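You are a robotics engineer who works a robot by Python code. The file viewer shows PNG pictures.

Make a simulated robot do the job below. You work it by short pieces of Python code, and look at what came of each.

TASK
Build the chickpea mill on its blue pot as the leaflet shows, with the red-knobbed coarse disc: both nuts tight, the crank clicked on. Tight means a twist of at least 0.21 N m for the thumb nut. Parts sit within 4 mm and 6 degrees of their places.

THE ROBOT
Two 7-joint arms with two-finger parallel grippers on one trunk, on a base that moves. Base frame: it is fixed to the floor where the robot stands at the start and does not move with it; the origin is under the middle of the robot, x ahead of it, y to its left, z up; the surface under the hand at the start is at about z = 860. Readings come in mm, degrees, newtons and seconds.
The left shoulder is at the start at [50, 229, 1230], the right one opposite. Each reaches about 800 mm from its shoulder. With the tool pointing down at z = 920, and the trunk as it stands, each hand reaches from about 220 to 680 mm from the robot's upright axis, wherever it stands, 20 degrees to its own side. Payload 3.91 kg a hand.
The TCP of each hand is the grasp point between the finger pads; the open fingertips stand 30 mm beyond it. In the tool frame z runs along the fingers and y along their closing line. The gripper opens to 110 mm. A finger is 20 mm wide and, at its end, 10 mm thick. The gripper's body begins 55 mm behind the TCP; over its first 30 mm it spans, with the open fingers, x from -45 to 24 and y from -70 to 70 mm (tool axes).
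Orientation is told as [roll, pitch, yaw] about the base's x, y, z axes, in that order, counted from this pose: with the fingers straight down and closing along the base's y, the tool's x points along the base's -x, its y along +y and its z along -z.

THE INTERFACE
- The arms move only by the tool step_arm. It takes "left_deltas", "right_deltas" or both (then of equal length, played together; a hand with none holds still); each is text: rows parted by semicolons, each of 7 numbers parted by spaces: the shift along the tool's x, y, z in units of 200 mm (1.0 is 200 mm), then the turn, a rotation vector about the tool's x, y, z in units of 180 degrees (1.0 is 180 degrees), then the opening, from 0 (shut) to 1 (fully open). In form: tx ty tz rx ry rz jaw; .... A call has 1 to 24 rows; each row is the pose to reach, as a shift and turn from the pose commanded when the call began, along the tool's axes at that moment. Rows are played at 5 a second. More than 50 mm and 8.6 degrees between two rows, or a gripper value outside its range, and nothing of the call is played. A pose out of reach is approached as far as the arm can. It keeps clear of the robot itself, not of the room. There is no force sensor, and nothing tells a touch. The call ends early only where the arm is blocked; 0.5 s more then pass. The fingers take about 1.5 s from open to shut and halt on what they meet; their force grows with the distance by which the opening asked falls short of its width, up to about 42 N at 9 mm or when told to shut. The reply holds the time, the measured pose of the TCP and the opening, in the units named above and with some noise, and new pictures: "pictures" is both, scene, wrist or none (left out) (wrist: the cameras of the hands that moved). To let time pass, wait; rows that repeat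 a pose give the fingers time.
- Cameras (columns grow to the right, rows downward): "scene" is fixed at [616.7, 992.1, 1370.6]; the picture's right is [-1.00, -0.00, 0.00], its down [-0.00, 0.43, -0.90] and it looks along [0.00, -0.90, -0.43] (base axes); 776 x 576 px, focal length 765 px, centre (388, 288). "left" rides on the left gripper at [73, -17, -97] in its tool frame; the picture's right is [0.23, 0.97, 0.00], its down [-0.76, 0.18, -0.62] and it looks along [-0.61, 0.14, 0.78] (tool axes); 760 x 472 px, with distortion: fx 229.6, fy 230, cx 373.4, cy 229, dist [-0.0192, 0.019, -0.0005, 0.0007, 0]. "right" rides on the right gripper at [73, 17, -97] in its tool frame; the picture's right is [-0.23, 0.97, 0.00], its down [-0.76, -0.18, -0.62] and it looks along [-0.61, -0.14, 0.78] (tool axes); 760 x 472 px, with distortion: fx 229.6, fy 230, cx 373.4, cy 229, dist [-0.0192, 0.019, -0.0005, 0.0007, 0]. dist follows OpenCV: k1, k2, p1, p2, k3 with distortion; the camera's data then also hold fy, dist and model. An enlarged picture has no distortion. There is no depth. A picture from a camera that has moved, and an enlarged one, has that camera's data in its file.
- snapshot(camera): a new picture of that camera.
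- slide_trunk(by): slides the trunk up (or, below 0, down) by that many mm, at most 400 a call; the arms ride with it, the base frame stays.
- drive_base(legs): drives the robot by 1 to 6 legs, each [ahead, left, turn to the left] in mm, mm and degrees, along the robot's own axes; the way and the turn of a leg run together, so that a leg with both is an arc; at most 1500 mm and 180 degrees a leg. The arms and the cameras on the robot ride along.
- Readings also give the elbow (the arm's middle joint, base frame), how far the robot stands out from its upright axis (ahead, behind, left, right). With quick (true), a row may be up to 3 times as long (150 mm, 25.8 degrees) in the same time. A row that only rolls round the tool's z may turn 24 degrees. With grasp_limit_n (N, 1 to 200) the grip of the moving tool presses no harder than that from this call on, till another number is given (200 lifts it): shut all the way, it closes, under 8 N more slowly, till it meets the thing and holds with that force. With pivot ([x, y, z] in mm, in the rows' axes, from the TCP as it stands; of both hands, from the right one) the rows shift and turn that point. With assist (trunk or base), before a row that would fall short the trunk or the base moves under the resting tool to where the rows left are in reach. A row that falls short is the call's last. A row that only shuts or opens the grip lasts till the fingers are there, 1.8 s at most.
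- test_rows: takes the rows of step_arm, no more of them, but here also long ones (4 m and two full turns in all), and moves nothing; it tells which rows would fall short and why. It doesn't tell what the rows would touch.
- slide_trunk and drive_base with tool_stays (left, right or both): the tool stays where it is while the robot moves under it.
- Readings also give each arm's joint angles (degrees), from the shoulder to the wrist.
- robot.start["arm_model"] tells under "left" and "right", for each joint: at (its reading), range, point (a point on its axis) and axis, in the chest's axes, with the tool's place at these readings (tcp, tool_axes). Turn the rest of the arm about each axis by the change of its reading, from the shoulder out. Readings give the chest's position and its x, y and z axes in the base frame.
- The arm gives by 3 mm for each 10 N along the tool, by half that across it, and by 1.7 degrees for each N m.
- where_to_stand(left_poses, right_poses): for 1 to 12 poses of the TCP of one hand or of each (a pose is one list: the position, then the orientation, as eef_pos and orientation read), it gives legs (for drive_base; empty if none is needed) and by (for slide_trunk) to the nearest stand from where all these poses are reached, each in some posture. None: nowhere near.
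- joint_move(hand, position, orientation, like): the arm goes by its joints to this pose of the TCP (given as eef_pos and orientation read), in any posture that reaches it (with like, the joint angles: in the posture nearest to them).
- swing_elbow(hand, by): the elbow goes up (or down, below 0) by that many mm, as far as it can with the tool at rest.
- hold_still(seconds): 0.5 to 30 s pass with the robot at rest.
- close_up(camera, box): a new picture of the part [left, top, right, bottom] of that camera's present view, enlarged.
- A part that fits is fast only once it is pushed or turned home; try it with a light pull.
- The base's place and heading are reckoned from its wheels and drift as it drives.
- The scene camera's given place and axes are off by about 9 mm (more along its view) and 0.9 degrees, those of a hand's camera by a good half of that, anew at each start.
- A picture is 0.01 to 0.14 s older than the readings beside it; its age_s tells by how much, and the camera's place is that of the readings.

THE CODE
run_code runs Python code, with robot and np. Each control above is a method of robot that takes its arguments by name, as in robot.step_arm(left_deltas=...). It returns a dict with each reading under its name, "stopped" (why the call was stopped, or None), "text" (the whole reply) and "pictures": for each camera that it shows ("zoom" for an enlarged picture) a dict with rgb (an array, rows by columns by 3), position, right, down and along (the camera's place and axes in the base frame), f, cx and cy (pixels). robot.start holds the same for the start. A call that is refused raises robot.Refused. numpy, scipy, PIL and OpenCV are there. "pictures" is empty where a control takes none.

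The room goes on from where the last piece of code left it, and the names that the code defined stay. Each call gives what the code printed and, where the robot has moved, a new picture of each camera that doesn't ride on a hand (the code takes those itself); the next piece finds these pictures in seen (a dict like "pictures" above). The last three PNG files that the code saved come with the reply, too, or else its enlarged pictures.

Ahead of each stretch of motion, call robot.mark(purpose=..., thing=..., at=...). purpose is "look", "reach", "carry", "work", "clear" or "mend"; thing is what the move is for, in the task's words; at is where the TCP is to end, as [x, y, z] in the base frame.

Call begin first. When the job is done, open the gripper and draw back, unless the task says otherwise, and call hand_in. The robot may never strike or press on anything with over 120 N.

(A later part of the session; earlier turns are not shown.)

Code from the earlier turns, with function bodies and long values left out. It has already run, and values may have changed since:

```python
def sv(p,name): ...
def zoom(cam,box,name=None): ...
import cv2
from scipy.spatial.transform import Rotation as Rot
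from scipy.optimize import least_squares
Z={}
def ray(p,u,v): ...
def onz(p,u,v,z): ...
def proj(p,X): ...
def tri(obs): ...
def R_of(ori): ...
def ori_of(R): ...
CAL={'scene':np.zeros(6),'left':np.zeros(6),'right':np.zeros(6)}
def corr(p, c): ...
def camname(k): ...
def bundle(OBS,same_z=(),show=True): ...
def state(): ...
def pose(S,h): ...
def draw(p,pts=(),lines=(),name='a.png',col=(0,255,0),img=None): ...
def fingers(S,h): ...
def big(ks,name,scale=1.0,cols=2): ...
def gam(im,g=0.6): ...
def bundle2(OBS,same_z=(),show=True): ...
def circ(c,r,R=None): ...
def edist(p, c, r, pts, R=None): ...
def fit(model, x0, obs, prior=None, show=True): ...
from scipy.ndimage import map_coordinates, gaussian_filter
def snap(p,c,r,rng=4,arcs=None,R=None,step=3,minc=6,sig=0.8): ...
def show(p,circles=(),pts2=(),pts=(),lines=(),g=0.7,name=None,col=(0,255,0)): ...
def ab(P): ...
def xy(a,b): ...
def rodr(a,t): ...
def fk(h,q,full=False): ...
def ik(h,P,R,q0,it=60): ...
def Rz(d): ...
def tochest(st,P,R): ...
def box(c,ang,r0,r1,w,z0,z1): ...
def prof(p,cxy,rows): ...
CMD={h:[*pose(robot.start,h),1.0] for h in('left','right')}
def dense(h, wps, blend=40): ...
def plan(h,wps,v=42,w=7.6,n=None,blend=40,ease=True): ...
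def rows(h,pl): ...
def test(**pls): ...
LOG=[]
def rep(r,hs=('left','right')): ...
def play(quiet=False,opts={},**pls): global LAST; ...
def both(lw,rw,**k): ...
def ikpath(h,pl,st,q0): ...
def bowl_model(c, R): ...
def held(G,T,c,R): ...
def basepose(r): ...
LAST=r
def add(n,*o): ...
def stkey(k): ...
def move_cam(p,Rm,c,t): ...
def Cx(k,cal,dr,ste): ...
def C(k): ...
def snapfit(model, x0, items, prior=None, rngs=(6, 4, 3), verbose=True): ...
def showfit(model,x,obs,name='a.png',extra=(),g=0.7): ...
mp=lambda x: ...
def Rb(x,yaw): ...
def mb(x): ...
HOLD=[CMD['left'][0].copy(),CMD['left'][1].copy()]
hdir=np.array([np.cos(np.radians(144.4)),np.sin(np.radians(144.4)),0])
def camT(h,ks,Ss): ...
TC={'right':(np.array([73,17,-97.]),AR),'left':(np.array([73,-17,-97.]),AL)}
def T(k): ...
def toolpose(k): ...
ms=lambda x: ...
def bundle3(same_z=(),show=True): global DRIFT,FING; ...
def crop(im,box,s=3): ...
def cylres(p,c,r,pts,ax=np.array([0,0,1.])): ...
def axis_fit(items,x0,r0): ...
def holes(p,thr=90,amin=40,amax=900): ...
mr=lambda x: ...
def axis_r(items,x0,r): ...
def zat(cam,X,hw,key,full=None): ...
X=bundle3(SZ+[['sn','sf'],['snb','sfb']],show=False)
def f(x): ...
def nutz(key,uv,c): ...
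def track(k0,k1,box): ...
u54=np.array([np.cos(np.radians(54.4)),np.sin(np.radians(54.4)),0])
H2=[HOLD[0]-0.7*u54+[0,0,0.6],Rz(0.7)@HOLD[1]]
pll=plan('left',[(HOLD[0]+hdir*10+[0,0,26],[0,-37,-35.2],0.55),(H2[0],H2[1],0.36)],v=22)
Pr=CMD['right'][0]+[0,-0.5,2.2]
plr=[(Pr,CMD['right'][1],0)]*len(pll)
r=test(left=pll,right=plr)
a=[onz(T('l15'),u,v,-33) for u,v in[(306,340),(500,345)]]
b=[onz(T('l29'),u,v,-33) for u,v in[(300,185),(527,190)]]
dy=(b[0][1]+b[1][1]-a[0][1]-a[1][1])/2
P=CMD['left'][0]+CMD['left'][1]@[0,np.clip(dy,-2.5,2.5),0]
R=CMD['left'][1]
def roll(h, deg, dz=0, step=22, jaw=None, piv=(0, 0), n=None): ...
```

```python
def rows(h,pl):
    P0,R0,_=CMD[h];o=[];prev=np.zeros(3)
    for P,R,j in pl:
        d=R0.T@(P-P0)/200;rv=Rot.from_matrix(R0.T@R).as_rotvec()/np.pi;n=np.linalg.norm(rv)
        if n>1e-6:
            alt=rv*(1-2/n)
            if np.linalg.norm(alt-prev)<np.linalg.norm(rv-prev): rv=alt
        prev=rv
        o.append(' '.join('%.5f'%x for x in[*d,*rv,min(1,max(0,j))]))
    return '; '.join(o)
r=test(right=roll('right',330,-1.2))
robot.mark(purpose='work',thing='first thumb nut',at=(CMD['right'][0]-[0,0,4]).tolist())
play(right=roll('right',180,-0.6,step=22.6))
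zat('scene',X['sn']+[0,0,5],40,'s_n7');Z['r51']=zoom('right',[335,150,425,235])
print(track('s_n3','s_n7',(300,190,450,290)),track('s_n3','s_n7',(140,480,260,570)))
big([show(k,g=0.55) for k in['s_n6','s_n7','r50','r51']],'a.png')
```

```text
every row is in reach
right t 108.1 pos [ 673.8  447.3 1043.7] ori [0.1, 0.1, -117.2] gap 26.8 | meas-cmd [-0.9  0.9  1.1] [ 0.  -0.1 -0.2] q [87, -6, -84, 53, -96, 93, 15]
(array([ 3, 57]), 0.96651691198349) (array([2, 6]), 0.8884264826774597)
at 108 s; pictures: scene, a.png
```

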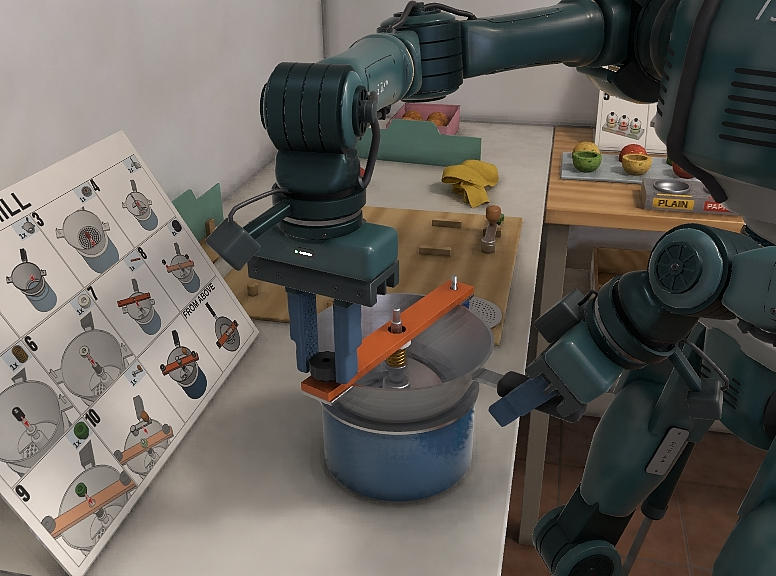

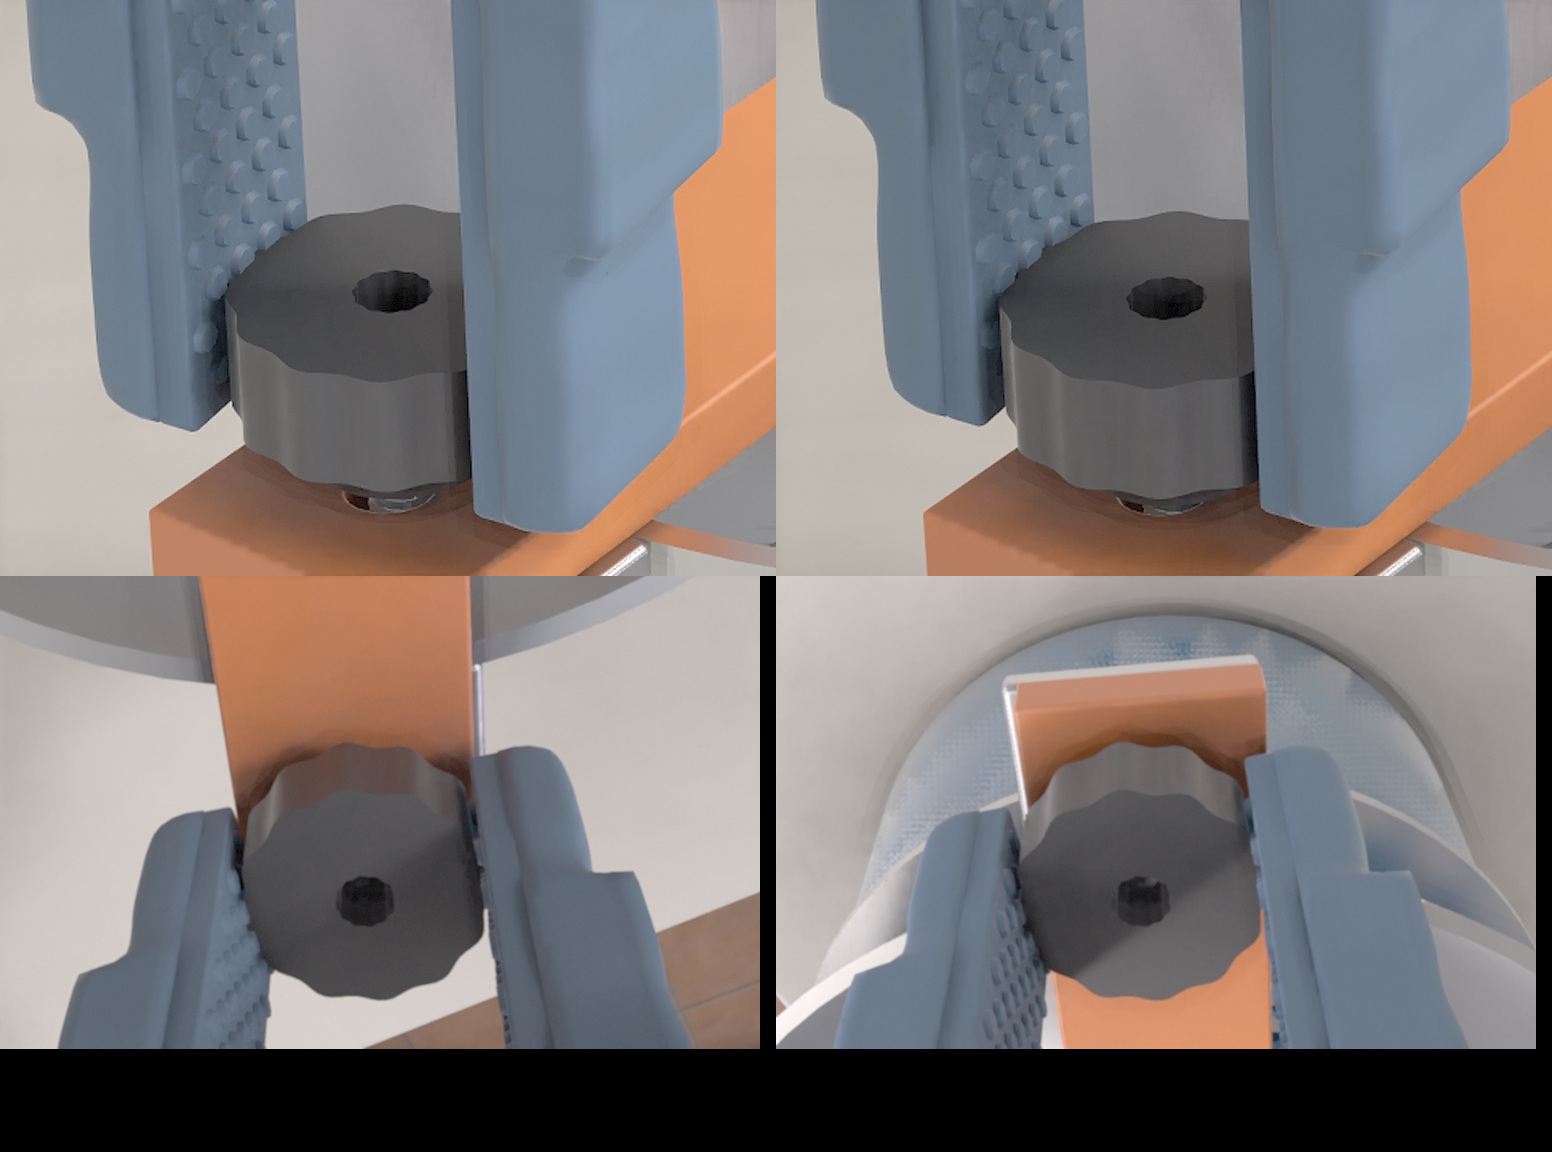

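```python
play(right=roll('right',150,-0.6,step=22.6))
zat('scene',X['sn']+[0,0,5],40,'s_n8');Z['r52']=zoom('right',[335,150,425,235])
print(track('s_n3','s_n8',(330,215,440,270)),track('s_n3','s_n8',(140,480,260,570)))
P,R,_=CMD['right']
play(right=[(P,R,0.33)],quiet=True)
zat('scene',X['sn']+[0,0,5],40,'s_n9');print(track('s_n3','s_n9',(330,215,440,270)))
play(right=roll('right',-330,0.9,step=23.7))
zat('scene',X['sn']+[0,0,5],40,'s_n10');Z['r53']=zoom('right',[335,150,425,235])
print(track('s_n3','s_n10',(300,190,450,290)),track('s_n3','s_n10',(140,480,260,570)))
big([show(k,g=0.55) for k in['s_n8','s_n10','r52','r53']],'a.png')
```

```text
right t 109.9 pos [ 673.8  448.2 1043.8] ori [0.0, 0.0, 92.7] gap 26.8 | meas-cmd [-0.9  1.8  1.8] [ 0.   0.  -0.3] q [84, -7, -79, 52, -102, 96, 164]
(array([ 6, 57]), 0.9390576481819153) (array([5, 6]), 0.8394784927368164)
(array([ 7, 57]), 0.9326743483543396)
right t 113.8 pos [ 674.2  446.3 1042.6] ori [0.2, -0.1, 63.2] gap 36.7 | meas-cmd [-0.5 -0.1 -0.3] [0.2 0.1 0.2] q [89, -6, -88, 53, -92, 91, -166]
(array([ 6, 56]), 0.9737526774406433) (array([5, 6]), 0.9694991707801819)
at 114 s; pictures: scene, a.png
```

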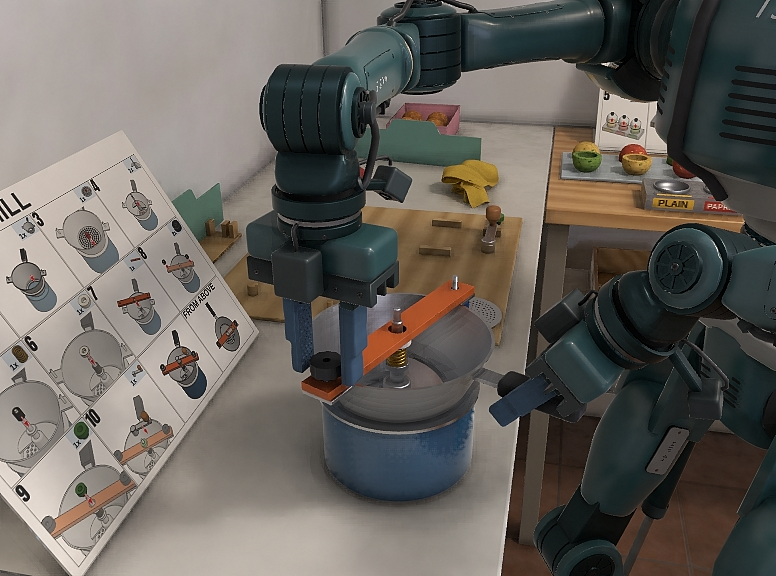

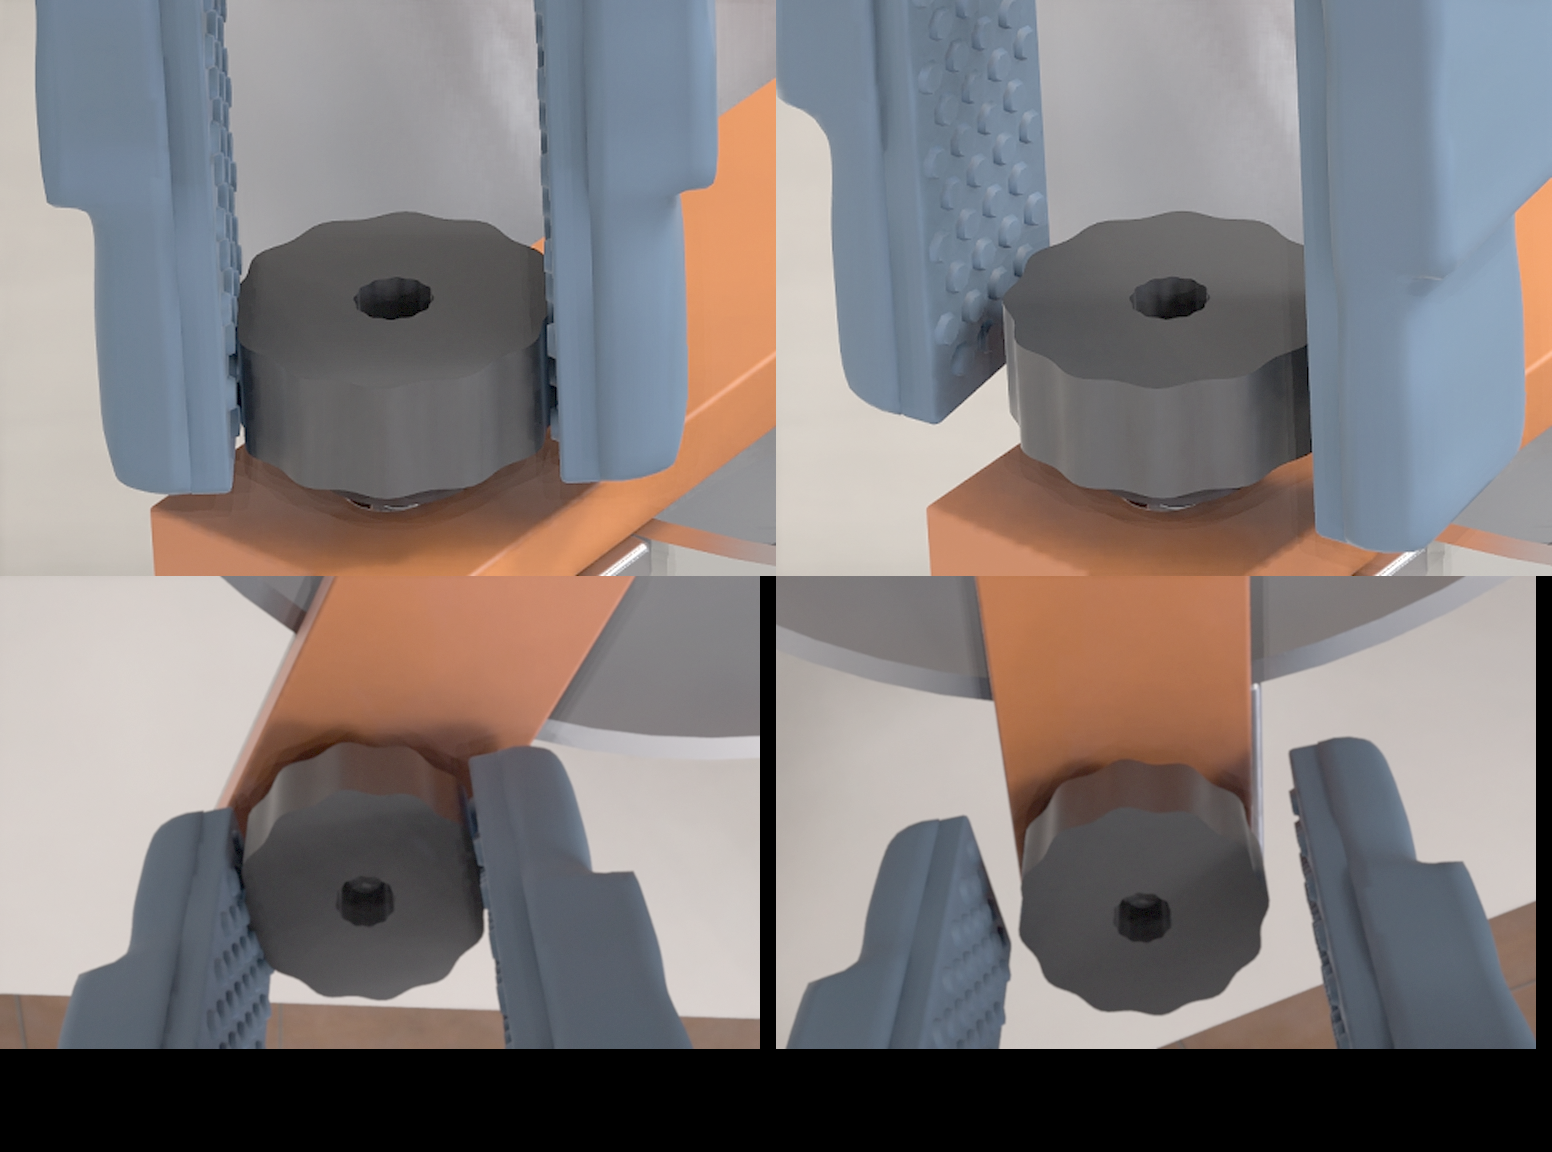

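```python
def nutfit(k,x0,ph0=0):
    # lobed outline (top face, far half) and hole of the nut, in the tool frame
    p=T(k);g=p['rgb'].mean(2)
    th=np.radians(np.arange(0,360,1.))
    def outl(x): 
        r=13.95+0.45*np.cos(12*(th-np.radians(x[3])));return np.stack([x[0]+r*np.cos(th),x[1]+r*np.sin(th),x[2]+0*th],1)
    return outl
p=T('r53');print('hole',[onz(p,367,341,z) for z in(17,18,19)]);p=T('r52');print('before',[onz(p,365,325,z) for z in(17,18,19)])
ps=C('s_n10')
fl=tri([(ps,159,424),(C('r53'),228,372)]);print('far pad corner',fl)
for k in['r52','r53']:
    p=T(k);pts=snap(p,onz(p,366,341 if k=='r53' else 325,18.5),13.95,rng=7,arcs=[(130,230)] if k=='r52' else [(70,250)],step=1)
    print(k,len(pts),fit(lambda x:{'d':(x[:3],13.95),'h':(x[:3],)},[0,0,18.5],[(p,'d',pts)]+[(p,'h',[(367,341) if k=='r53' else (365,325)])]*15))
```

```text
hole [array([-0.7, -0.3, 17. ]), array([-1.4, -0.4, 18. ]), array([-2. , -0.6, 19. ])]
before [array([ 1.5, -0.1, 17. ]), array([ 0.8, -0.2, 18. ]), array([ 0.2, -0.3, 19. ])]
far pad corner (array([ 695.8,  446.2, 1012.7]), array([0.3, 0.3]))
[1.4, -0.1, 17.2] rms 1.57
r52 51 [ 1.4 -0.1 17.2]
[0.1, -0.2, 15.9] rms 1.85
r53 84 [ 0.1 -0.2 15.9]
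at 114 s; pictures: none, as the robot has not moved
```

```python
def lobephase(k,c,z):
    # phase (deg, mod 30) of the nut's lobes about the tool's z, from the outline of its top face
    p=T(k);g=gaussian_filter(p['rgb'].astype(float).mean(2),0.8);A=np.arange(135,226,1.5);rr=np.arange(12.3,15.8,0.05);out=[]
    for a in A:
        Pq=np.stack([c[0]+rr*np.cos(np.radians(a)),c[1]+rr*np.sin(np.radians(a)),z+0*rr],1);q=proj(p,Pq)
        v=map_coordinates(g,[q[:,1],q[:,0]],order=1);out.append(rr[np.abs(np.gradient(v)).argmax()])
    out=np.array(out);t=np.radians(A);M=np.stack([np.cos(12*t),np.sin(12*t),1+0*t,np.cos(t),np.sin(t)],1)
    co=np.linalg.lstsq(M,out,rcond=None)[0]
    return round(np.degrees(np.arctan2(co[1],co[0]))/12%30,1),round(np.hypot(*co[:2]),2)
print([lobephase(k,(0.2,-0.3),18.9) for k in['r50','r51','r52']],lobephase('r53',(-1.1,-0.35),17.6))
def nutlook(tag,cen):
    zat('scene',cen,40,'s_'+tag);Z['r_'+tag]=zoom('right',[335,150,425,235])
JG=0.205
P,R,_=CMD['right'];P=P+R@[-0.9,-0.2,0]
play(right=[(P,R,0.33),(P,R,JG),(P,R,JG)])
nutlook('a0',X['sn']+[0,0,5])
play(right=roll('right',330,-1.15,step=23.7))
nutlook('a1',X['sn']+[0,0,5])
for t in['a0','a1']: print(track('s_n3','s_'+t,(330,215,440,270)),track('s_n3','s_'+t,(140,480,260,570)),track('r52','r_'+t,(310,280,420,370)),lobephase('r_'+t,(0,-0.3),18))
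big([show(k,g=0.55) for k in['s_a0','s_a1','r_a0','r_a1']],'a.png')
```

```text
[(np.float64(2.5), np.float64(0.41)), (np.float64(2.5), np.float64(0.39)), (np.float64(2.5), np.float64(0.4))] (np.float64(3.4), np.float64(0.4))
right t 114.6 pos [ 674.7  448.3 1042. ] ori [0.2, -0.1, 63.2] gap 27.0 | meas-cmd [-0.5  1.1 -0.9] [0.2 0.1 0.2] q [89, -6, -88, 52, -92, 91, -166]
right t 117.8 pos [ 675.   448.4 1041.7] ori [0.2, -0.1, 93.0] gap 27.0 | meas-cmd [-0.2  1.2 -0.1] [0.1 0.2 0. ] q [84, -7, -80, 52, -101, 95, 164]
(array([ 5, 57]), 0.9824707508087158) (array([5, 6]), 0.964331328868866) (array([1, 7]), 0.8235066533088684) (np.float64(3.1), np.float64(0.41))
(array([-1, 72]), 0.9367202520370483) (array([-3,  6]), 0.6264151334762573) (array([1, 8]), 0.8806482553482056) (np.float64(3.2), np.float64(0.41))
at 118 s; pictures: scene, a.png
```

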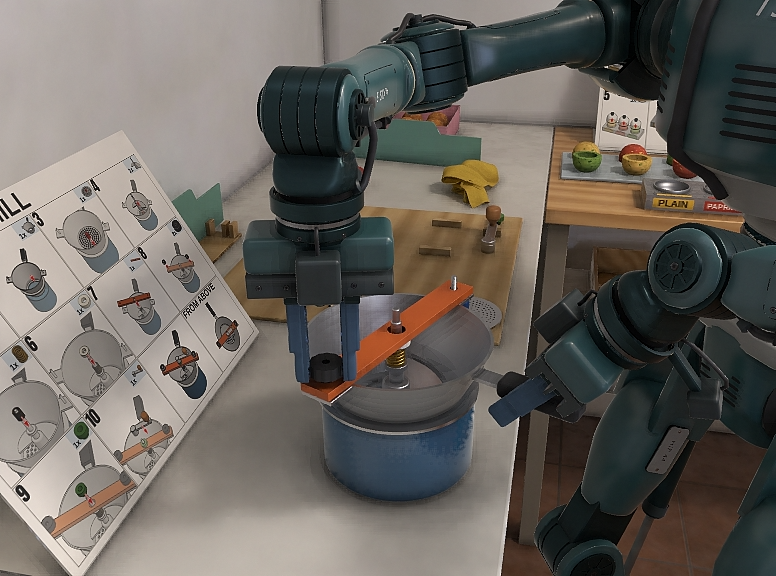

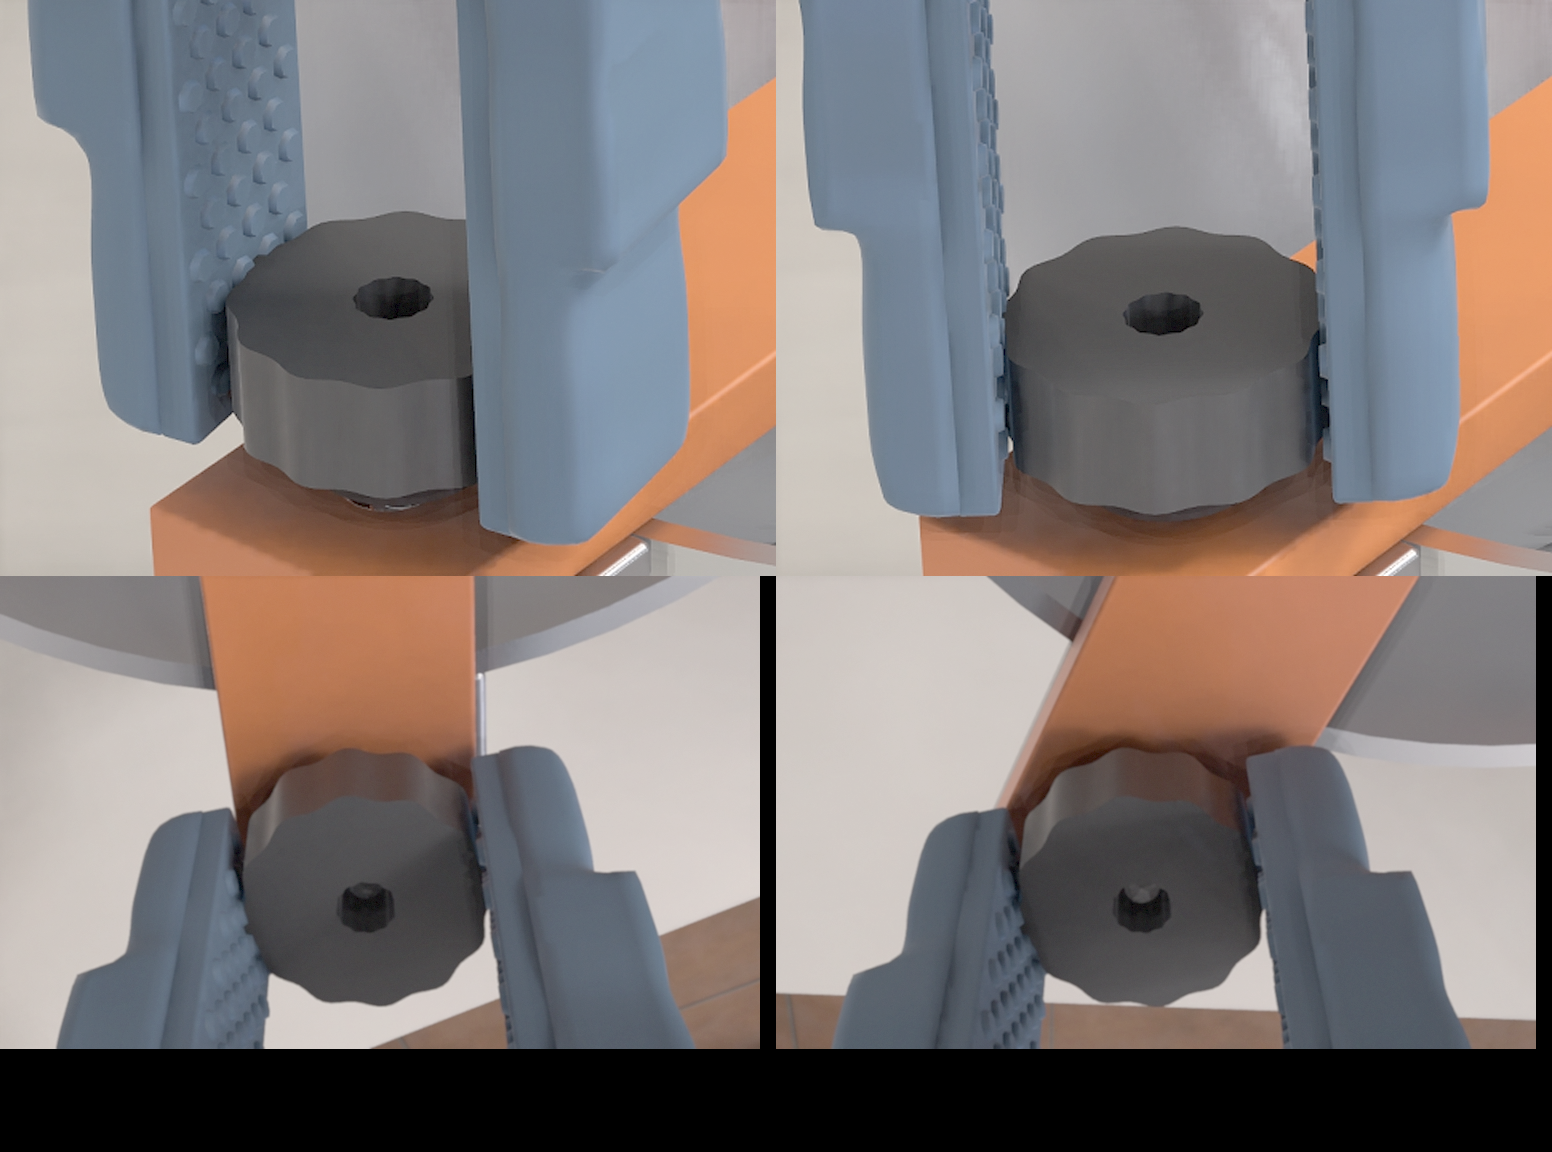

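```python
def regrip(back,dz,jg=None,shift=(0,0,0)):
    P,R,_=CMD['right'];j0=CMD['right'][2];CMD['right'][2]=0.33
    pl=[(P,R,0.33)]+roll('right',-back,dz,step=23.7);CMD['right'][2]=j0
    n=len(pl);pl=[(p+np.array(shift)*i/(n-1),r,j) for i,(p,r,j) in enumerate(pl)]
    P,R,_=pl[-1];pl+=[(P,R,0.33),(P,R,JG if jg is None else jg)]
    return play(right=pl,quiet=True)
def stat(t,ref='s_n3'):
    d,sc=track(ref,'s_'+t,(330,215,440,270));d2,sc2=track('s_n10','s_'+t,(600,480,760,575))
    print(t,'nut',d,round(sc,2),'lug',d2,round(sc2,2),'rel',d-d2,'in hand',track('r52','r_'+t,(310,280,420,370))[0],'phase',lobephase('r_'+t,(0,-0.3),18),'gap',LAST['right_finger_gap'],'yaw',LAST['right_orientation'][2],'cmd',round(ori_of(CMD['right'][1])[2],2))
stat('a0');stat('a1')
regrip(330,0.5,shift=(-0.3,-0.3,0));nutlook('a2',X['sn']+[0,0,5]);stat('a2')
play(right=roll('right',330,-1.15,step=23.7));nutlook('a3',X['sn']+[0,0,5]);stat('a3')
big([show(k,g=0.55) for k in['s_a2','s_a3','r_a2','r_a3']],'a.png')
```

```text
a0 nut [ 5 57] 0.98 lug [0 0] 0.5 rel [ 5 57] in hand [1 7] phase (np.float64(3.1), np.float64(0.41)) gap 27.0 yaw 93.0 cmd 93.0
a1 nut [-1 72] 0.94 lug [-246    1] 0.56 rel [245  71] in hand [1 8] phase (np.float64(3.2), np.float64(0.41)) gap 27.0 yaw 93.0 cmd 93.0
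a2 nut [ 4 65] 0.98 lug [-2 -1] 0.55 rel [ 6 66] in hand [ 1 10] phase (np.float64(3.4), np.float64(0.41)) gap 27.0 yaw 63.1 cmd 63.0
right t 125.5 pos [ 675.3  447.4 1040.3] ori [0.1, 0.0, 93.0] gap 27.0 | meas-cmd [ 0.4  0.5 -0.8] [-0.   0.1  0. ] q [84, -7, -79, 52, -102, 96, 164]
a3 nut [ 5 77] 0.92 lug [-198    1] 0.58 rel [203  76] in hand [ 1 17] phase (np.float64(3.6), np.float64(0.4)) gap 27.0 yaw 93.0 cmd 93.0
at 125 s; pictures: scene, a.png
```

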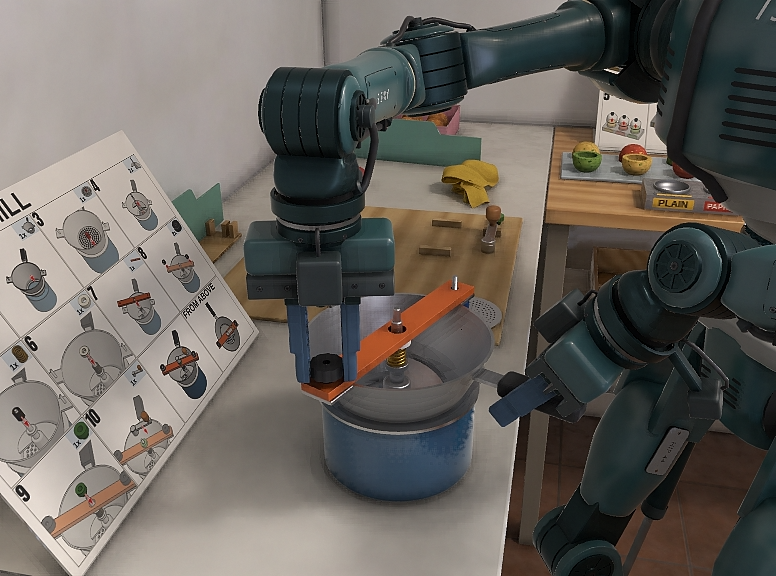

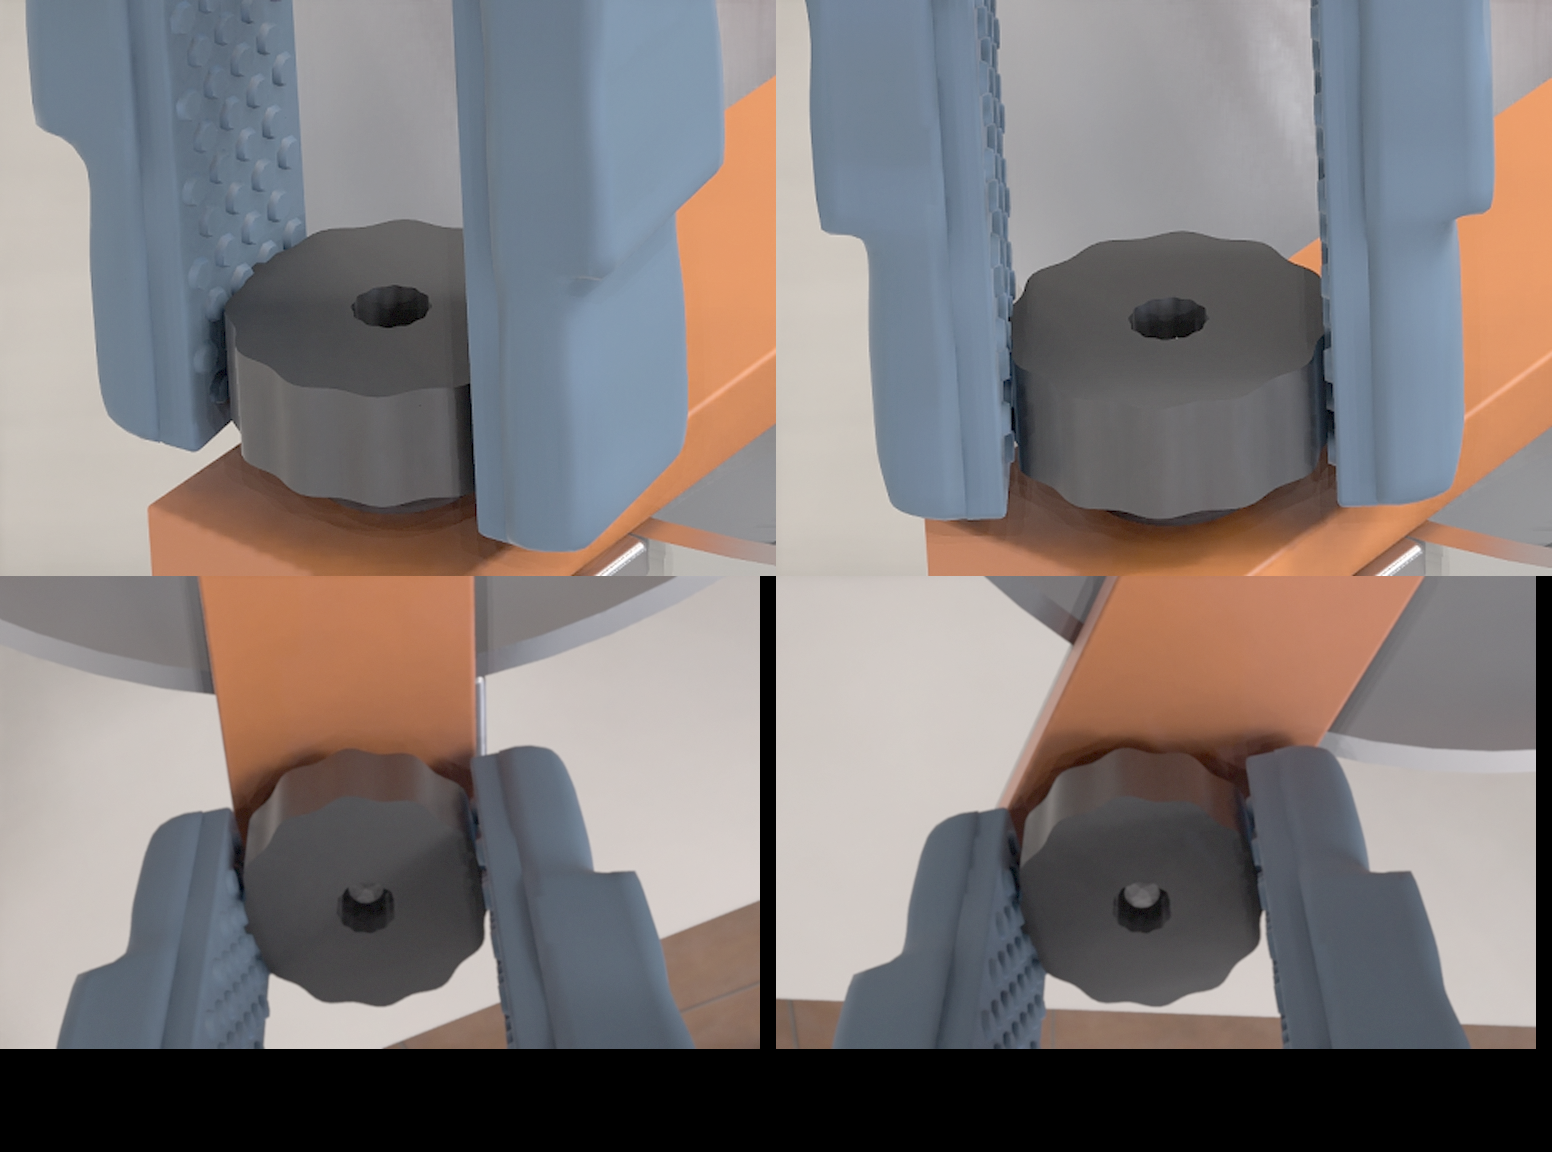

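```python
def stat(t,ref='s_n3'):
    d,sc=track(ref,'s_'+t,(330,215,440,270))
    ph=lobephase('r_'+t,(0,-0.3),18)
    print(t,'nut',d,round(sc,2),'phase',float(ph[0]),float(ph[1]),'gap',LAST['right_finger_gap'],'yaw',LAST['right_orientation'][2],'cmd',round(ori_of(CMD['right'][1])[2],2),'q7',LAST['right_joint angles'][6],'left',LAST['left_eef_pos'],LAST['left_orientation']);return ph[0]
regrip(330,0.3);nutlook('a4',X['sn']+[0,0,5]);ph0=stat('a4')
play(right=roll('right',180,-0.6,step=23.7),quiet=True);nutlook('a5',X['sn']+[0,0,5]);ph1=stat('a5');ks=['s_a4','s_a5','r_a4','r_a5']
if abs((ph1-ph0+15)%30-15)<1.5:
    play(right=roll('right',150,-0.5,step=23.7),quiet=True);nutlook('a6',X['sn']+[0,0,5]);stat('a6');ks=['s_a5','s_a6','r_a5','r_a6']
big([show(k,g=0.55) for k in ks],'a.png')
```

```text
a4 nut [ 5 73] 0.99 phase 3.7 0.38 gap 27.0 yaw 63.2 cmd 63.0 q7 -165.8 left [503.9, 438.7, 988.7] [0.2, -39.7, -35.2]
a5 nut [ 2 85] 0.96 phase 3.5 0.37 gap 27.0 yaw -116.9 cmd -117.0 q7 14.3 left [504.1, 439.2, 988.7] [0.1, -39.7, -34.9]
a6 nut [ 2 84] 0.86 phase 3.7 0.38 gap 27.0 yaw 92.8 cmd 93.0 q7 164.0 left [504.1, 439.0, 988.7] [0.1, -39.9, -35.1]
at 134 s; pictures: scene, a.png
```

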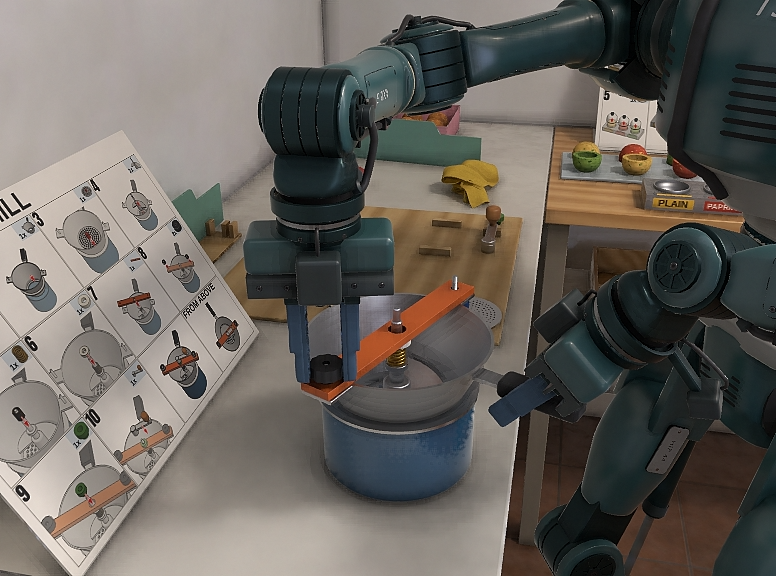

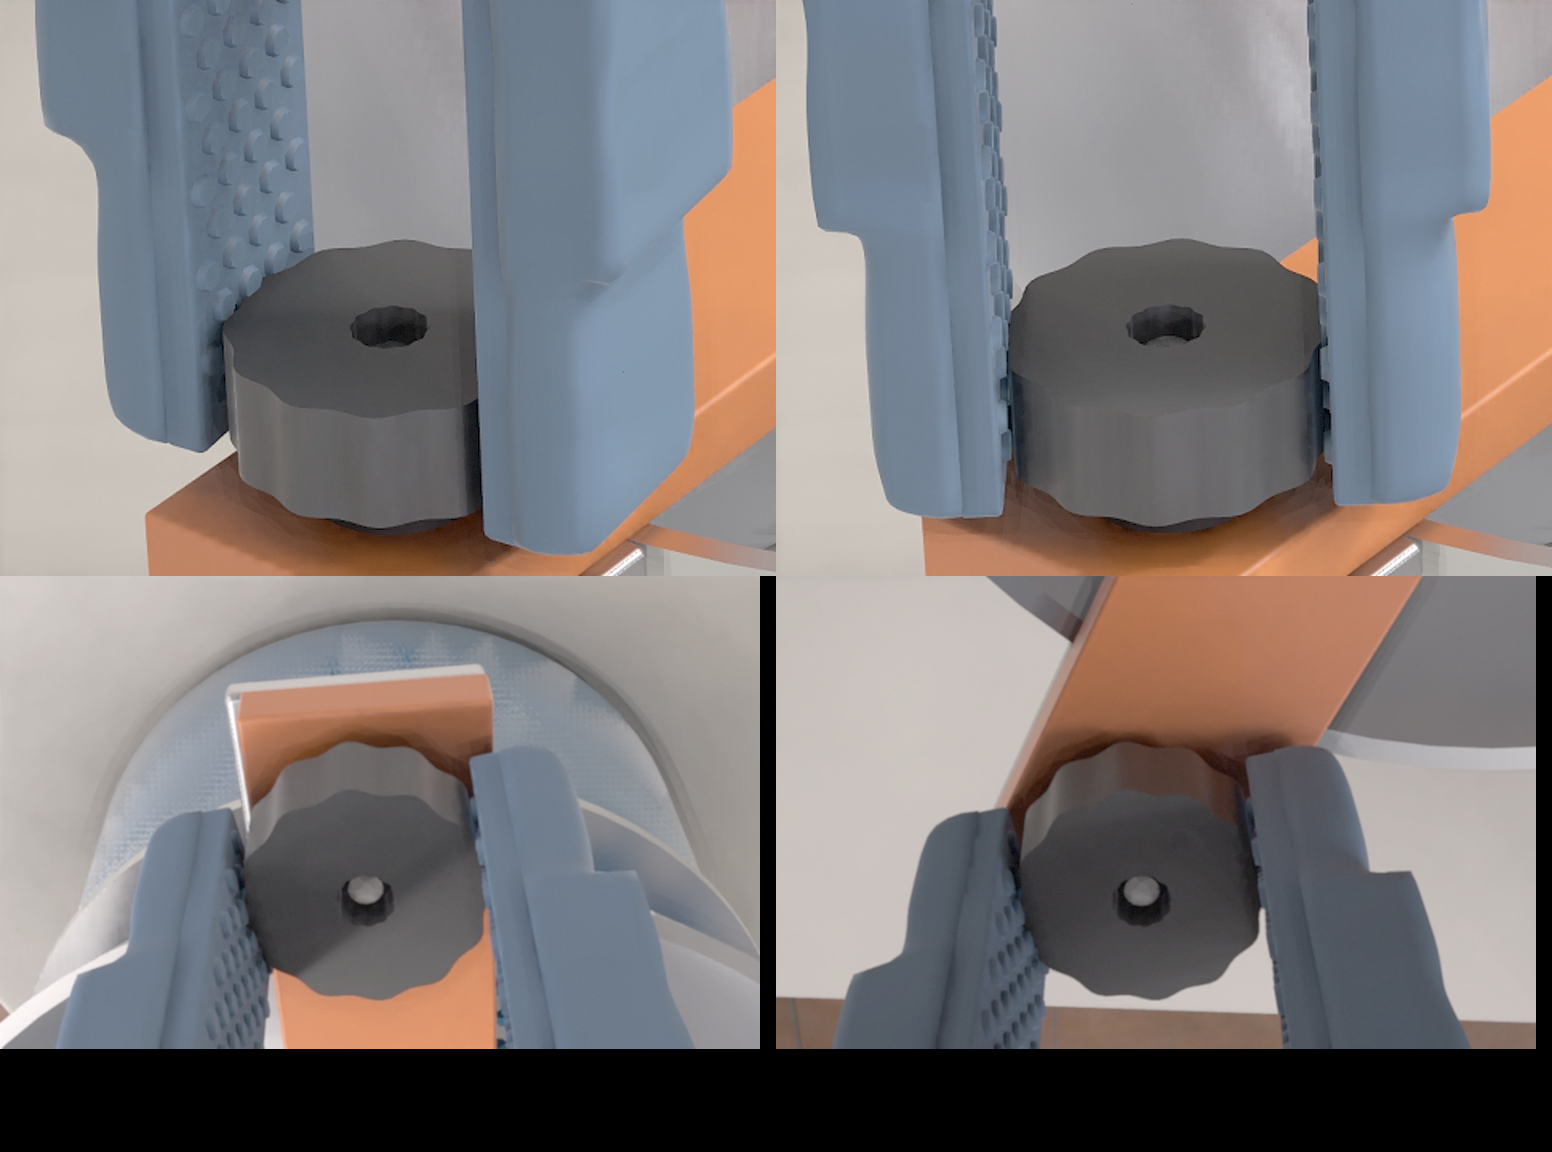

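```python
regrip(330,0.2);nutlook('a7',X['sn']+[0,0,5]);ph0=stat('a7');last='a7';tot=0
for i in range(3):
    play(right=roll('right',105,-0.3,step=21),quiet=True);tot+=105;t='a%d'%(8+i);nutlook(t,X['sn']+[0,0,5]);ph1=stat(t);prev,last=last,t
    if abs((ph1-ph0+15)%30-15)>1.5: break
big([show(k,g=0.55) for k in['s_'+prev,'s_'+last,'r_'+prev,'r_'+last]],'a.png')
```

```text
a7 nut [ 4 81] 0.89 phase 4.2 0.4 gap 27.0 yaw 63.1 cmd 63.0 q7 -165.6 left [504.0, 438.8, 988.7] [0.1, -39.7, -35.2]
a8 nut [13 82] 0.64 phase 4.2 0.41 gap 26.9 yaw -41.9 cmd -42.0 q7 -60.7 left [504.0, 438.9, 988.7] [0.1, -39.7, -35.1]
a9 nut [-300  221] 0.6 phase 20.8 0.49 gap 27.1 yaw -146.7 cmd -147.0 q7 43.7 left [503.6, 438.9, 988.7] [0.1, -39.7, -35.3]
at 142 s; pictures: scene, a.png
```

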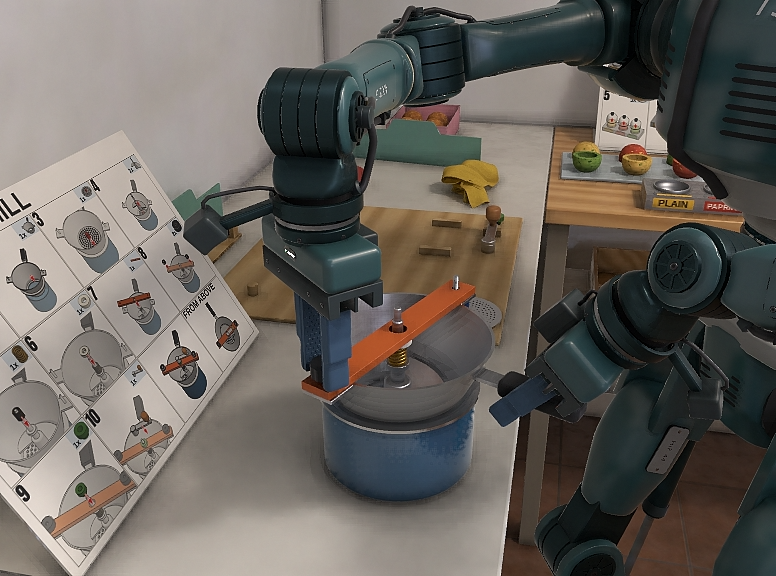

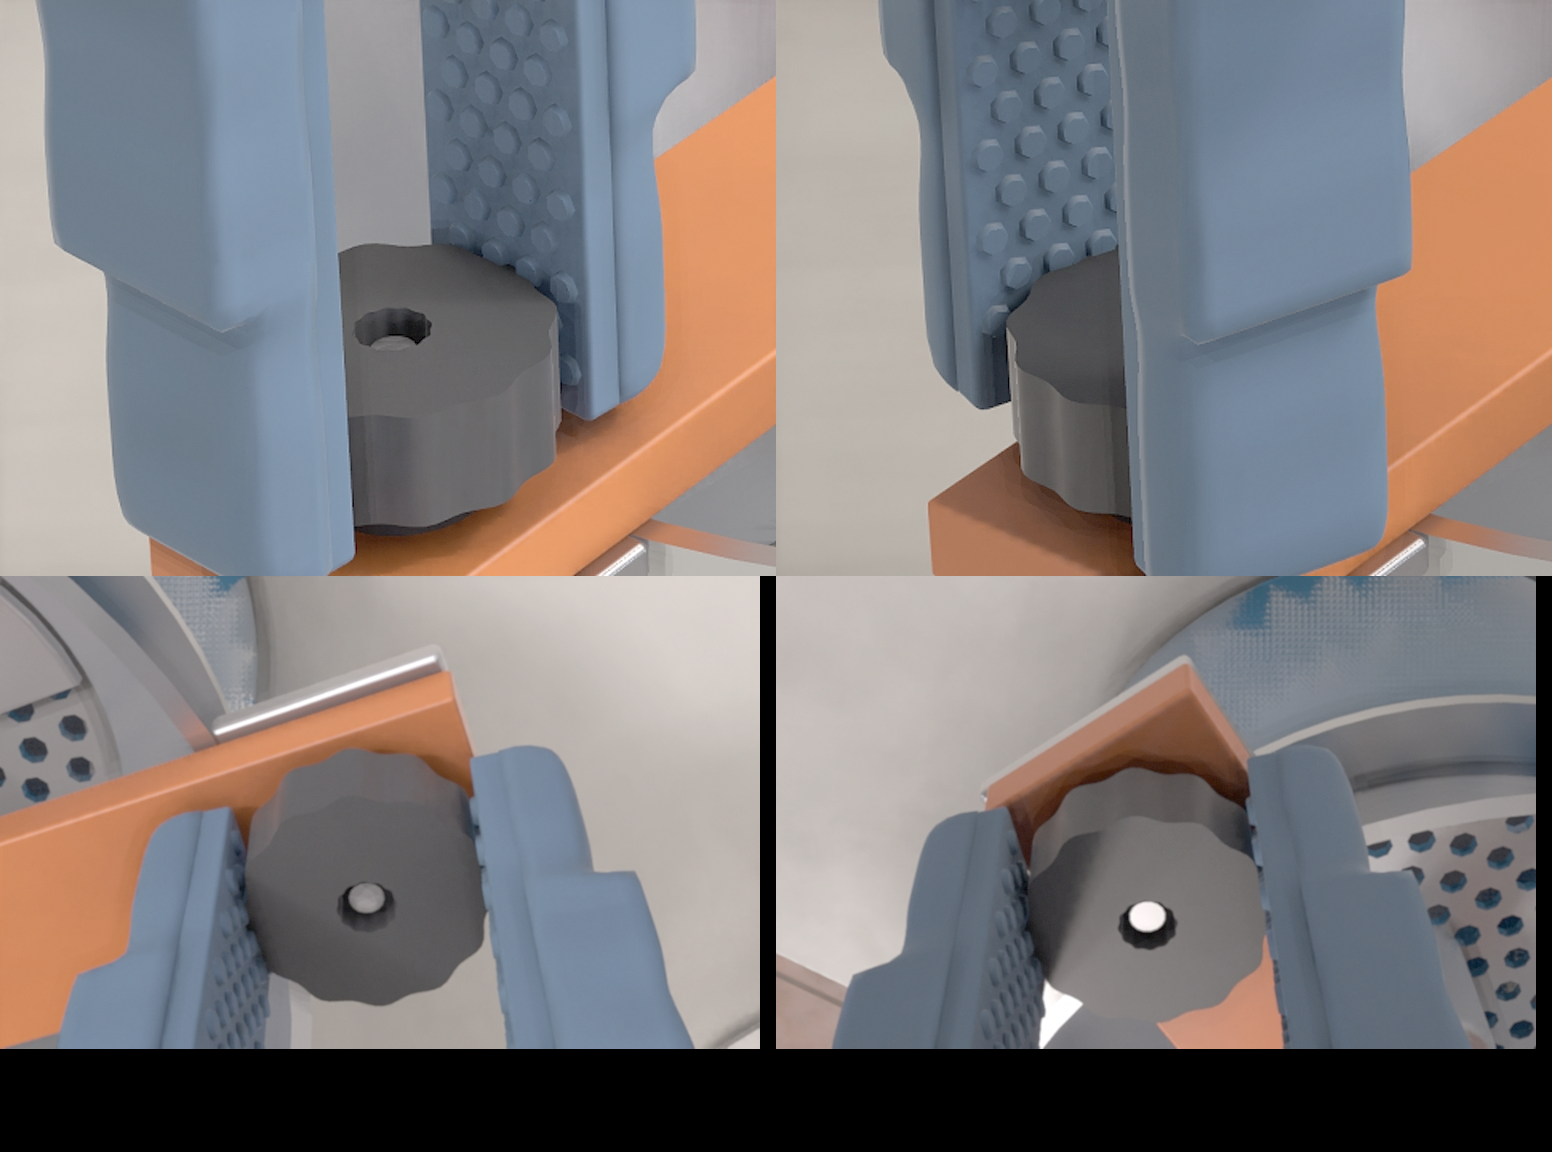

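```python
def yawdiff(pa,pb,zplane):
    # tool roll between two full hand pictures, from features on the table (deg about tool z, + = clockwise from above)
    ga=cv2.cvtColor(pa['rgb'],cv2.COLOR_RGB2GRAY);gb=cv2.cvtColor(pb['rgb'],cv2.COLOR_RGB2GRAY)
    m=np.zeros_like(ga);m[5:250,20:740]=255;m[150:,270:500]=0
    f=cv2.goodFeaturesToTrack(ga,200,0.02,8,mask=m);g,st,err=cv2.calcOpticalFlowPyrLK(ga,gb,f,None,winSize=(15,15))
    ok=st[:,0]==1;f=f[ok,0];g=g[ok,0]
    q=dict(pa);q['position']=TC['right'][0];q['right'],q['down'],q['along']=TC['right'][1].T;q=corr(q,CAL['right'])
    W=np.array([onz(q,*a,zplane) for a in f]);ok=np.linalg.norm(W,axis=1)<900;W=W[ok];g=g[ok]
    def rs(x): return (proj(q,(W-x[:3])@Rot.from_rotvec(np.radians(x[3:])).as_matrix())-g).ravel()
    s=least_squares(lambda x:np.r_[rs(x),x[:3]*0.05,x[3:5]*0.5],np.zeros(6),loss='cauchy',f_scale=0.15);return np.round(s.x,2).tolist(),len(W),round(np.median(np.abs(s.fun)),3)
F0=robot.snapshot(camera='right')['pictures']['right'];q0=LAST['right_joint angles']
P,R,_=CMD['right'];play(right=[(P,R,0.31)])
F1=robot.snapshot(camera='right')['pictures']['right'];print(q0,LAST['right_joint angles'])
print(yawdiff(F0,F1,180));nutlook('a10',X['sn']+[0,0,5]);stat('a10')
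big([show('r_a9',g=0.55),show('r_a10',g=0.55),F0['rgb'],F1['rgb']],'a.png')
```

```text
right t 142.1 pos [ 675.4  446.3 1040. ] ori [0.1, 0.1, -146.8] gap 34.0 | meas-cmd [ 0.5 -0.6  0.1] [-0.  -0.1  0.2] q [86, -6, -83, 52, -98, 93, 44]
[85.6, -6.2, -82.7, 51.8, -98.4, 93.3, 43.7] [85.7, -6.2, -82.8, 52.2, -98.3, 93.3, 44.0]
([-0.68, -0.58, 0.3, 0.01, -0.05, 0.13], 48, np.float64(0.108))
a10 nut [-305  221] 0.59 phase 1.5 0.25 gap 34.0 yaw -146.8 cmd -147.0 q7 44.0 left [503.7, 438.6, 988.7] [0.1, -39.7, -35.1]
at 142 s; pictures: scene, a.png
```

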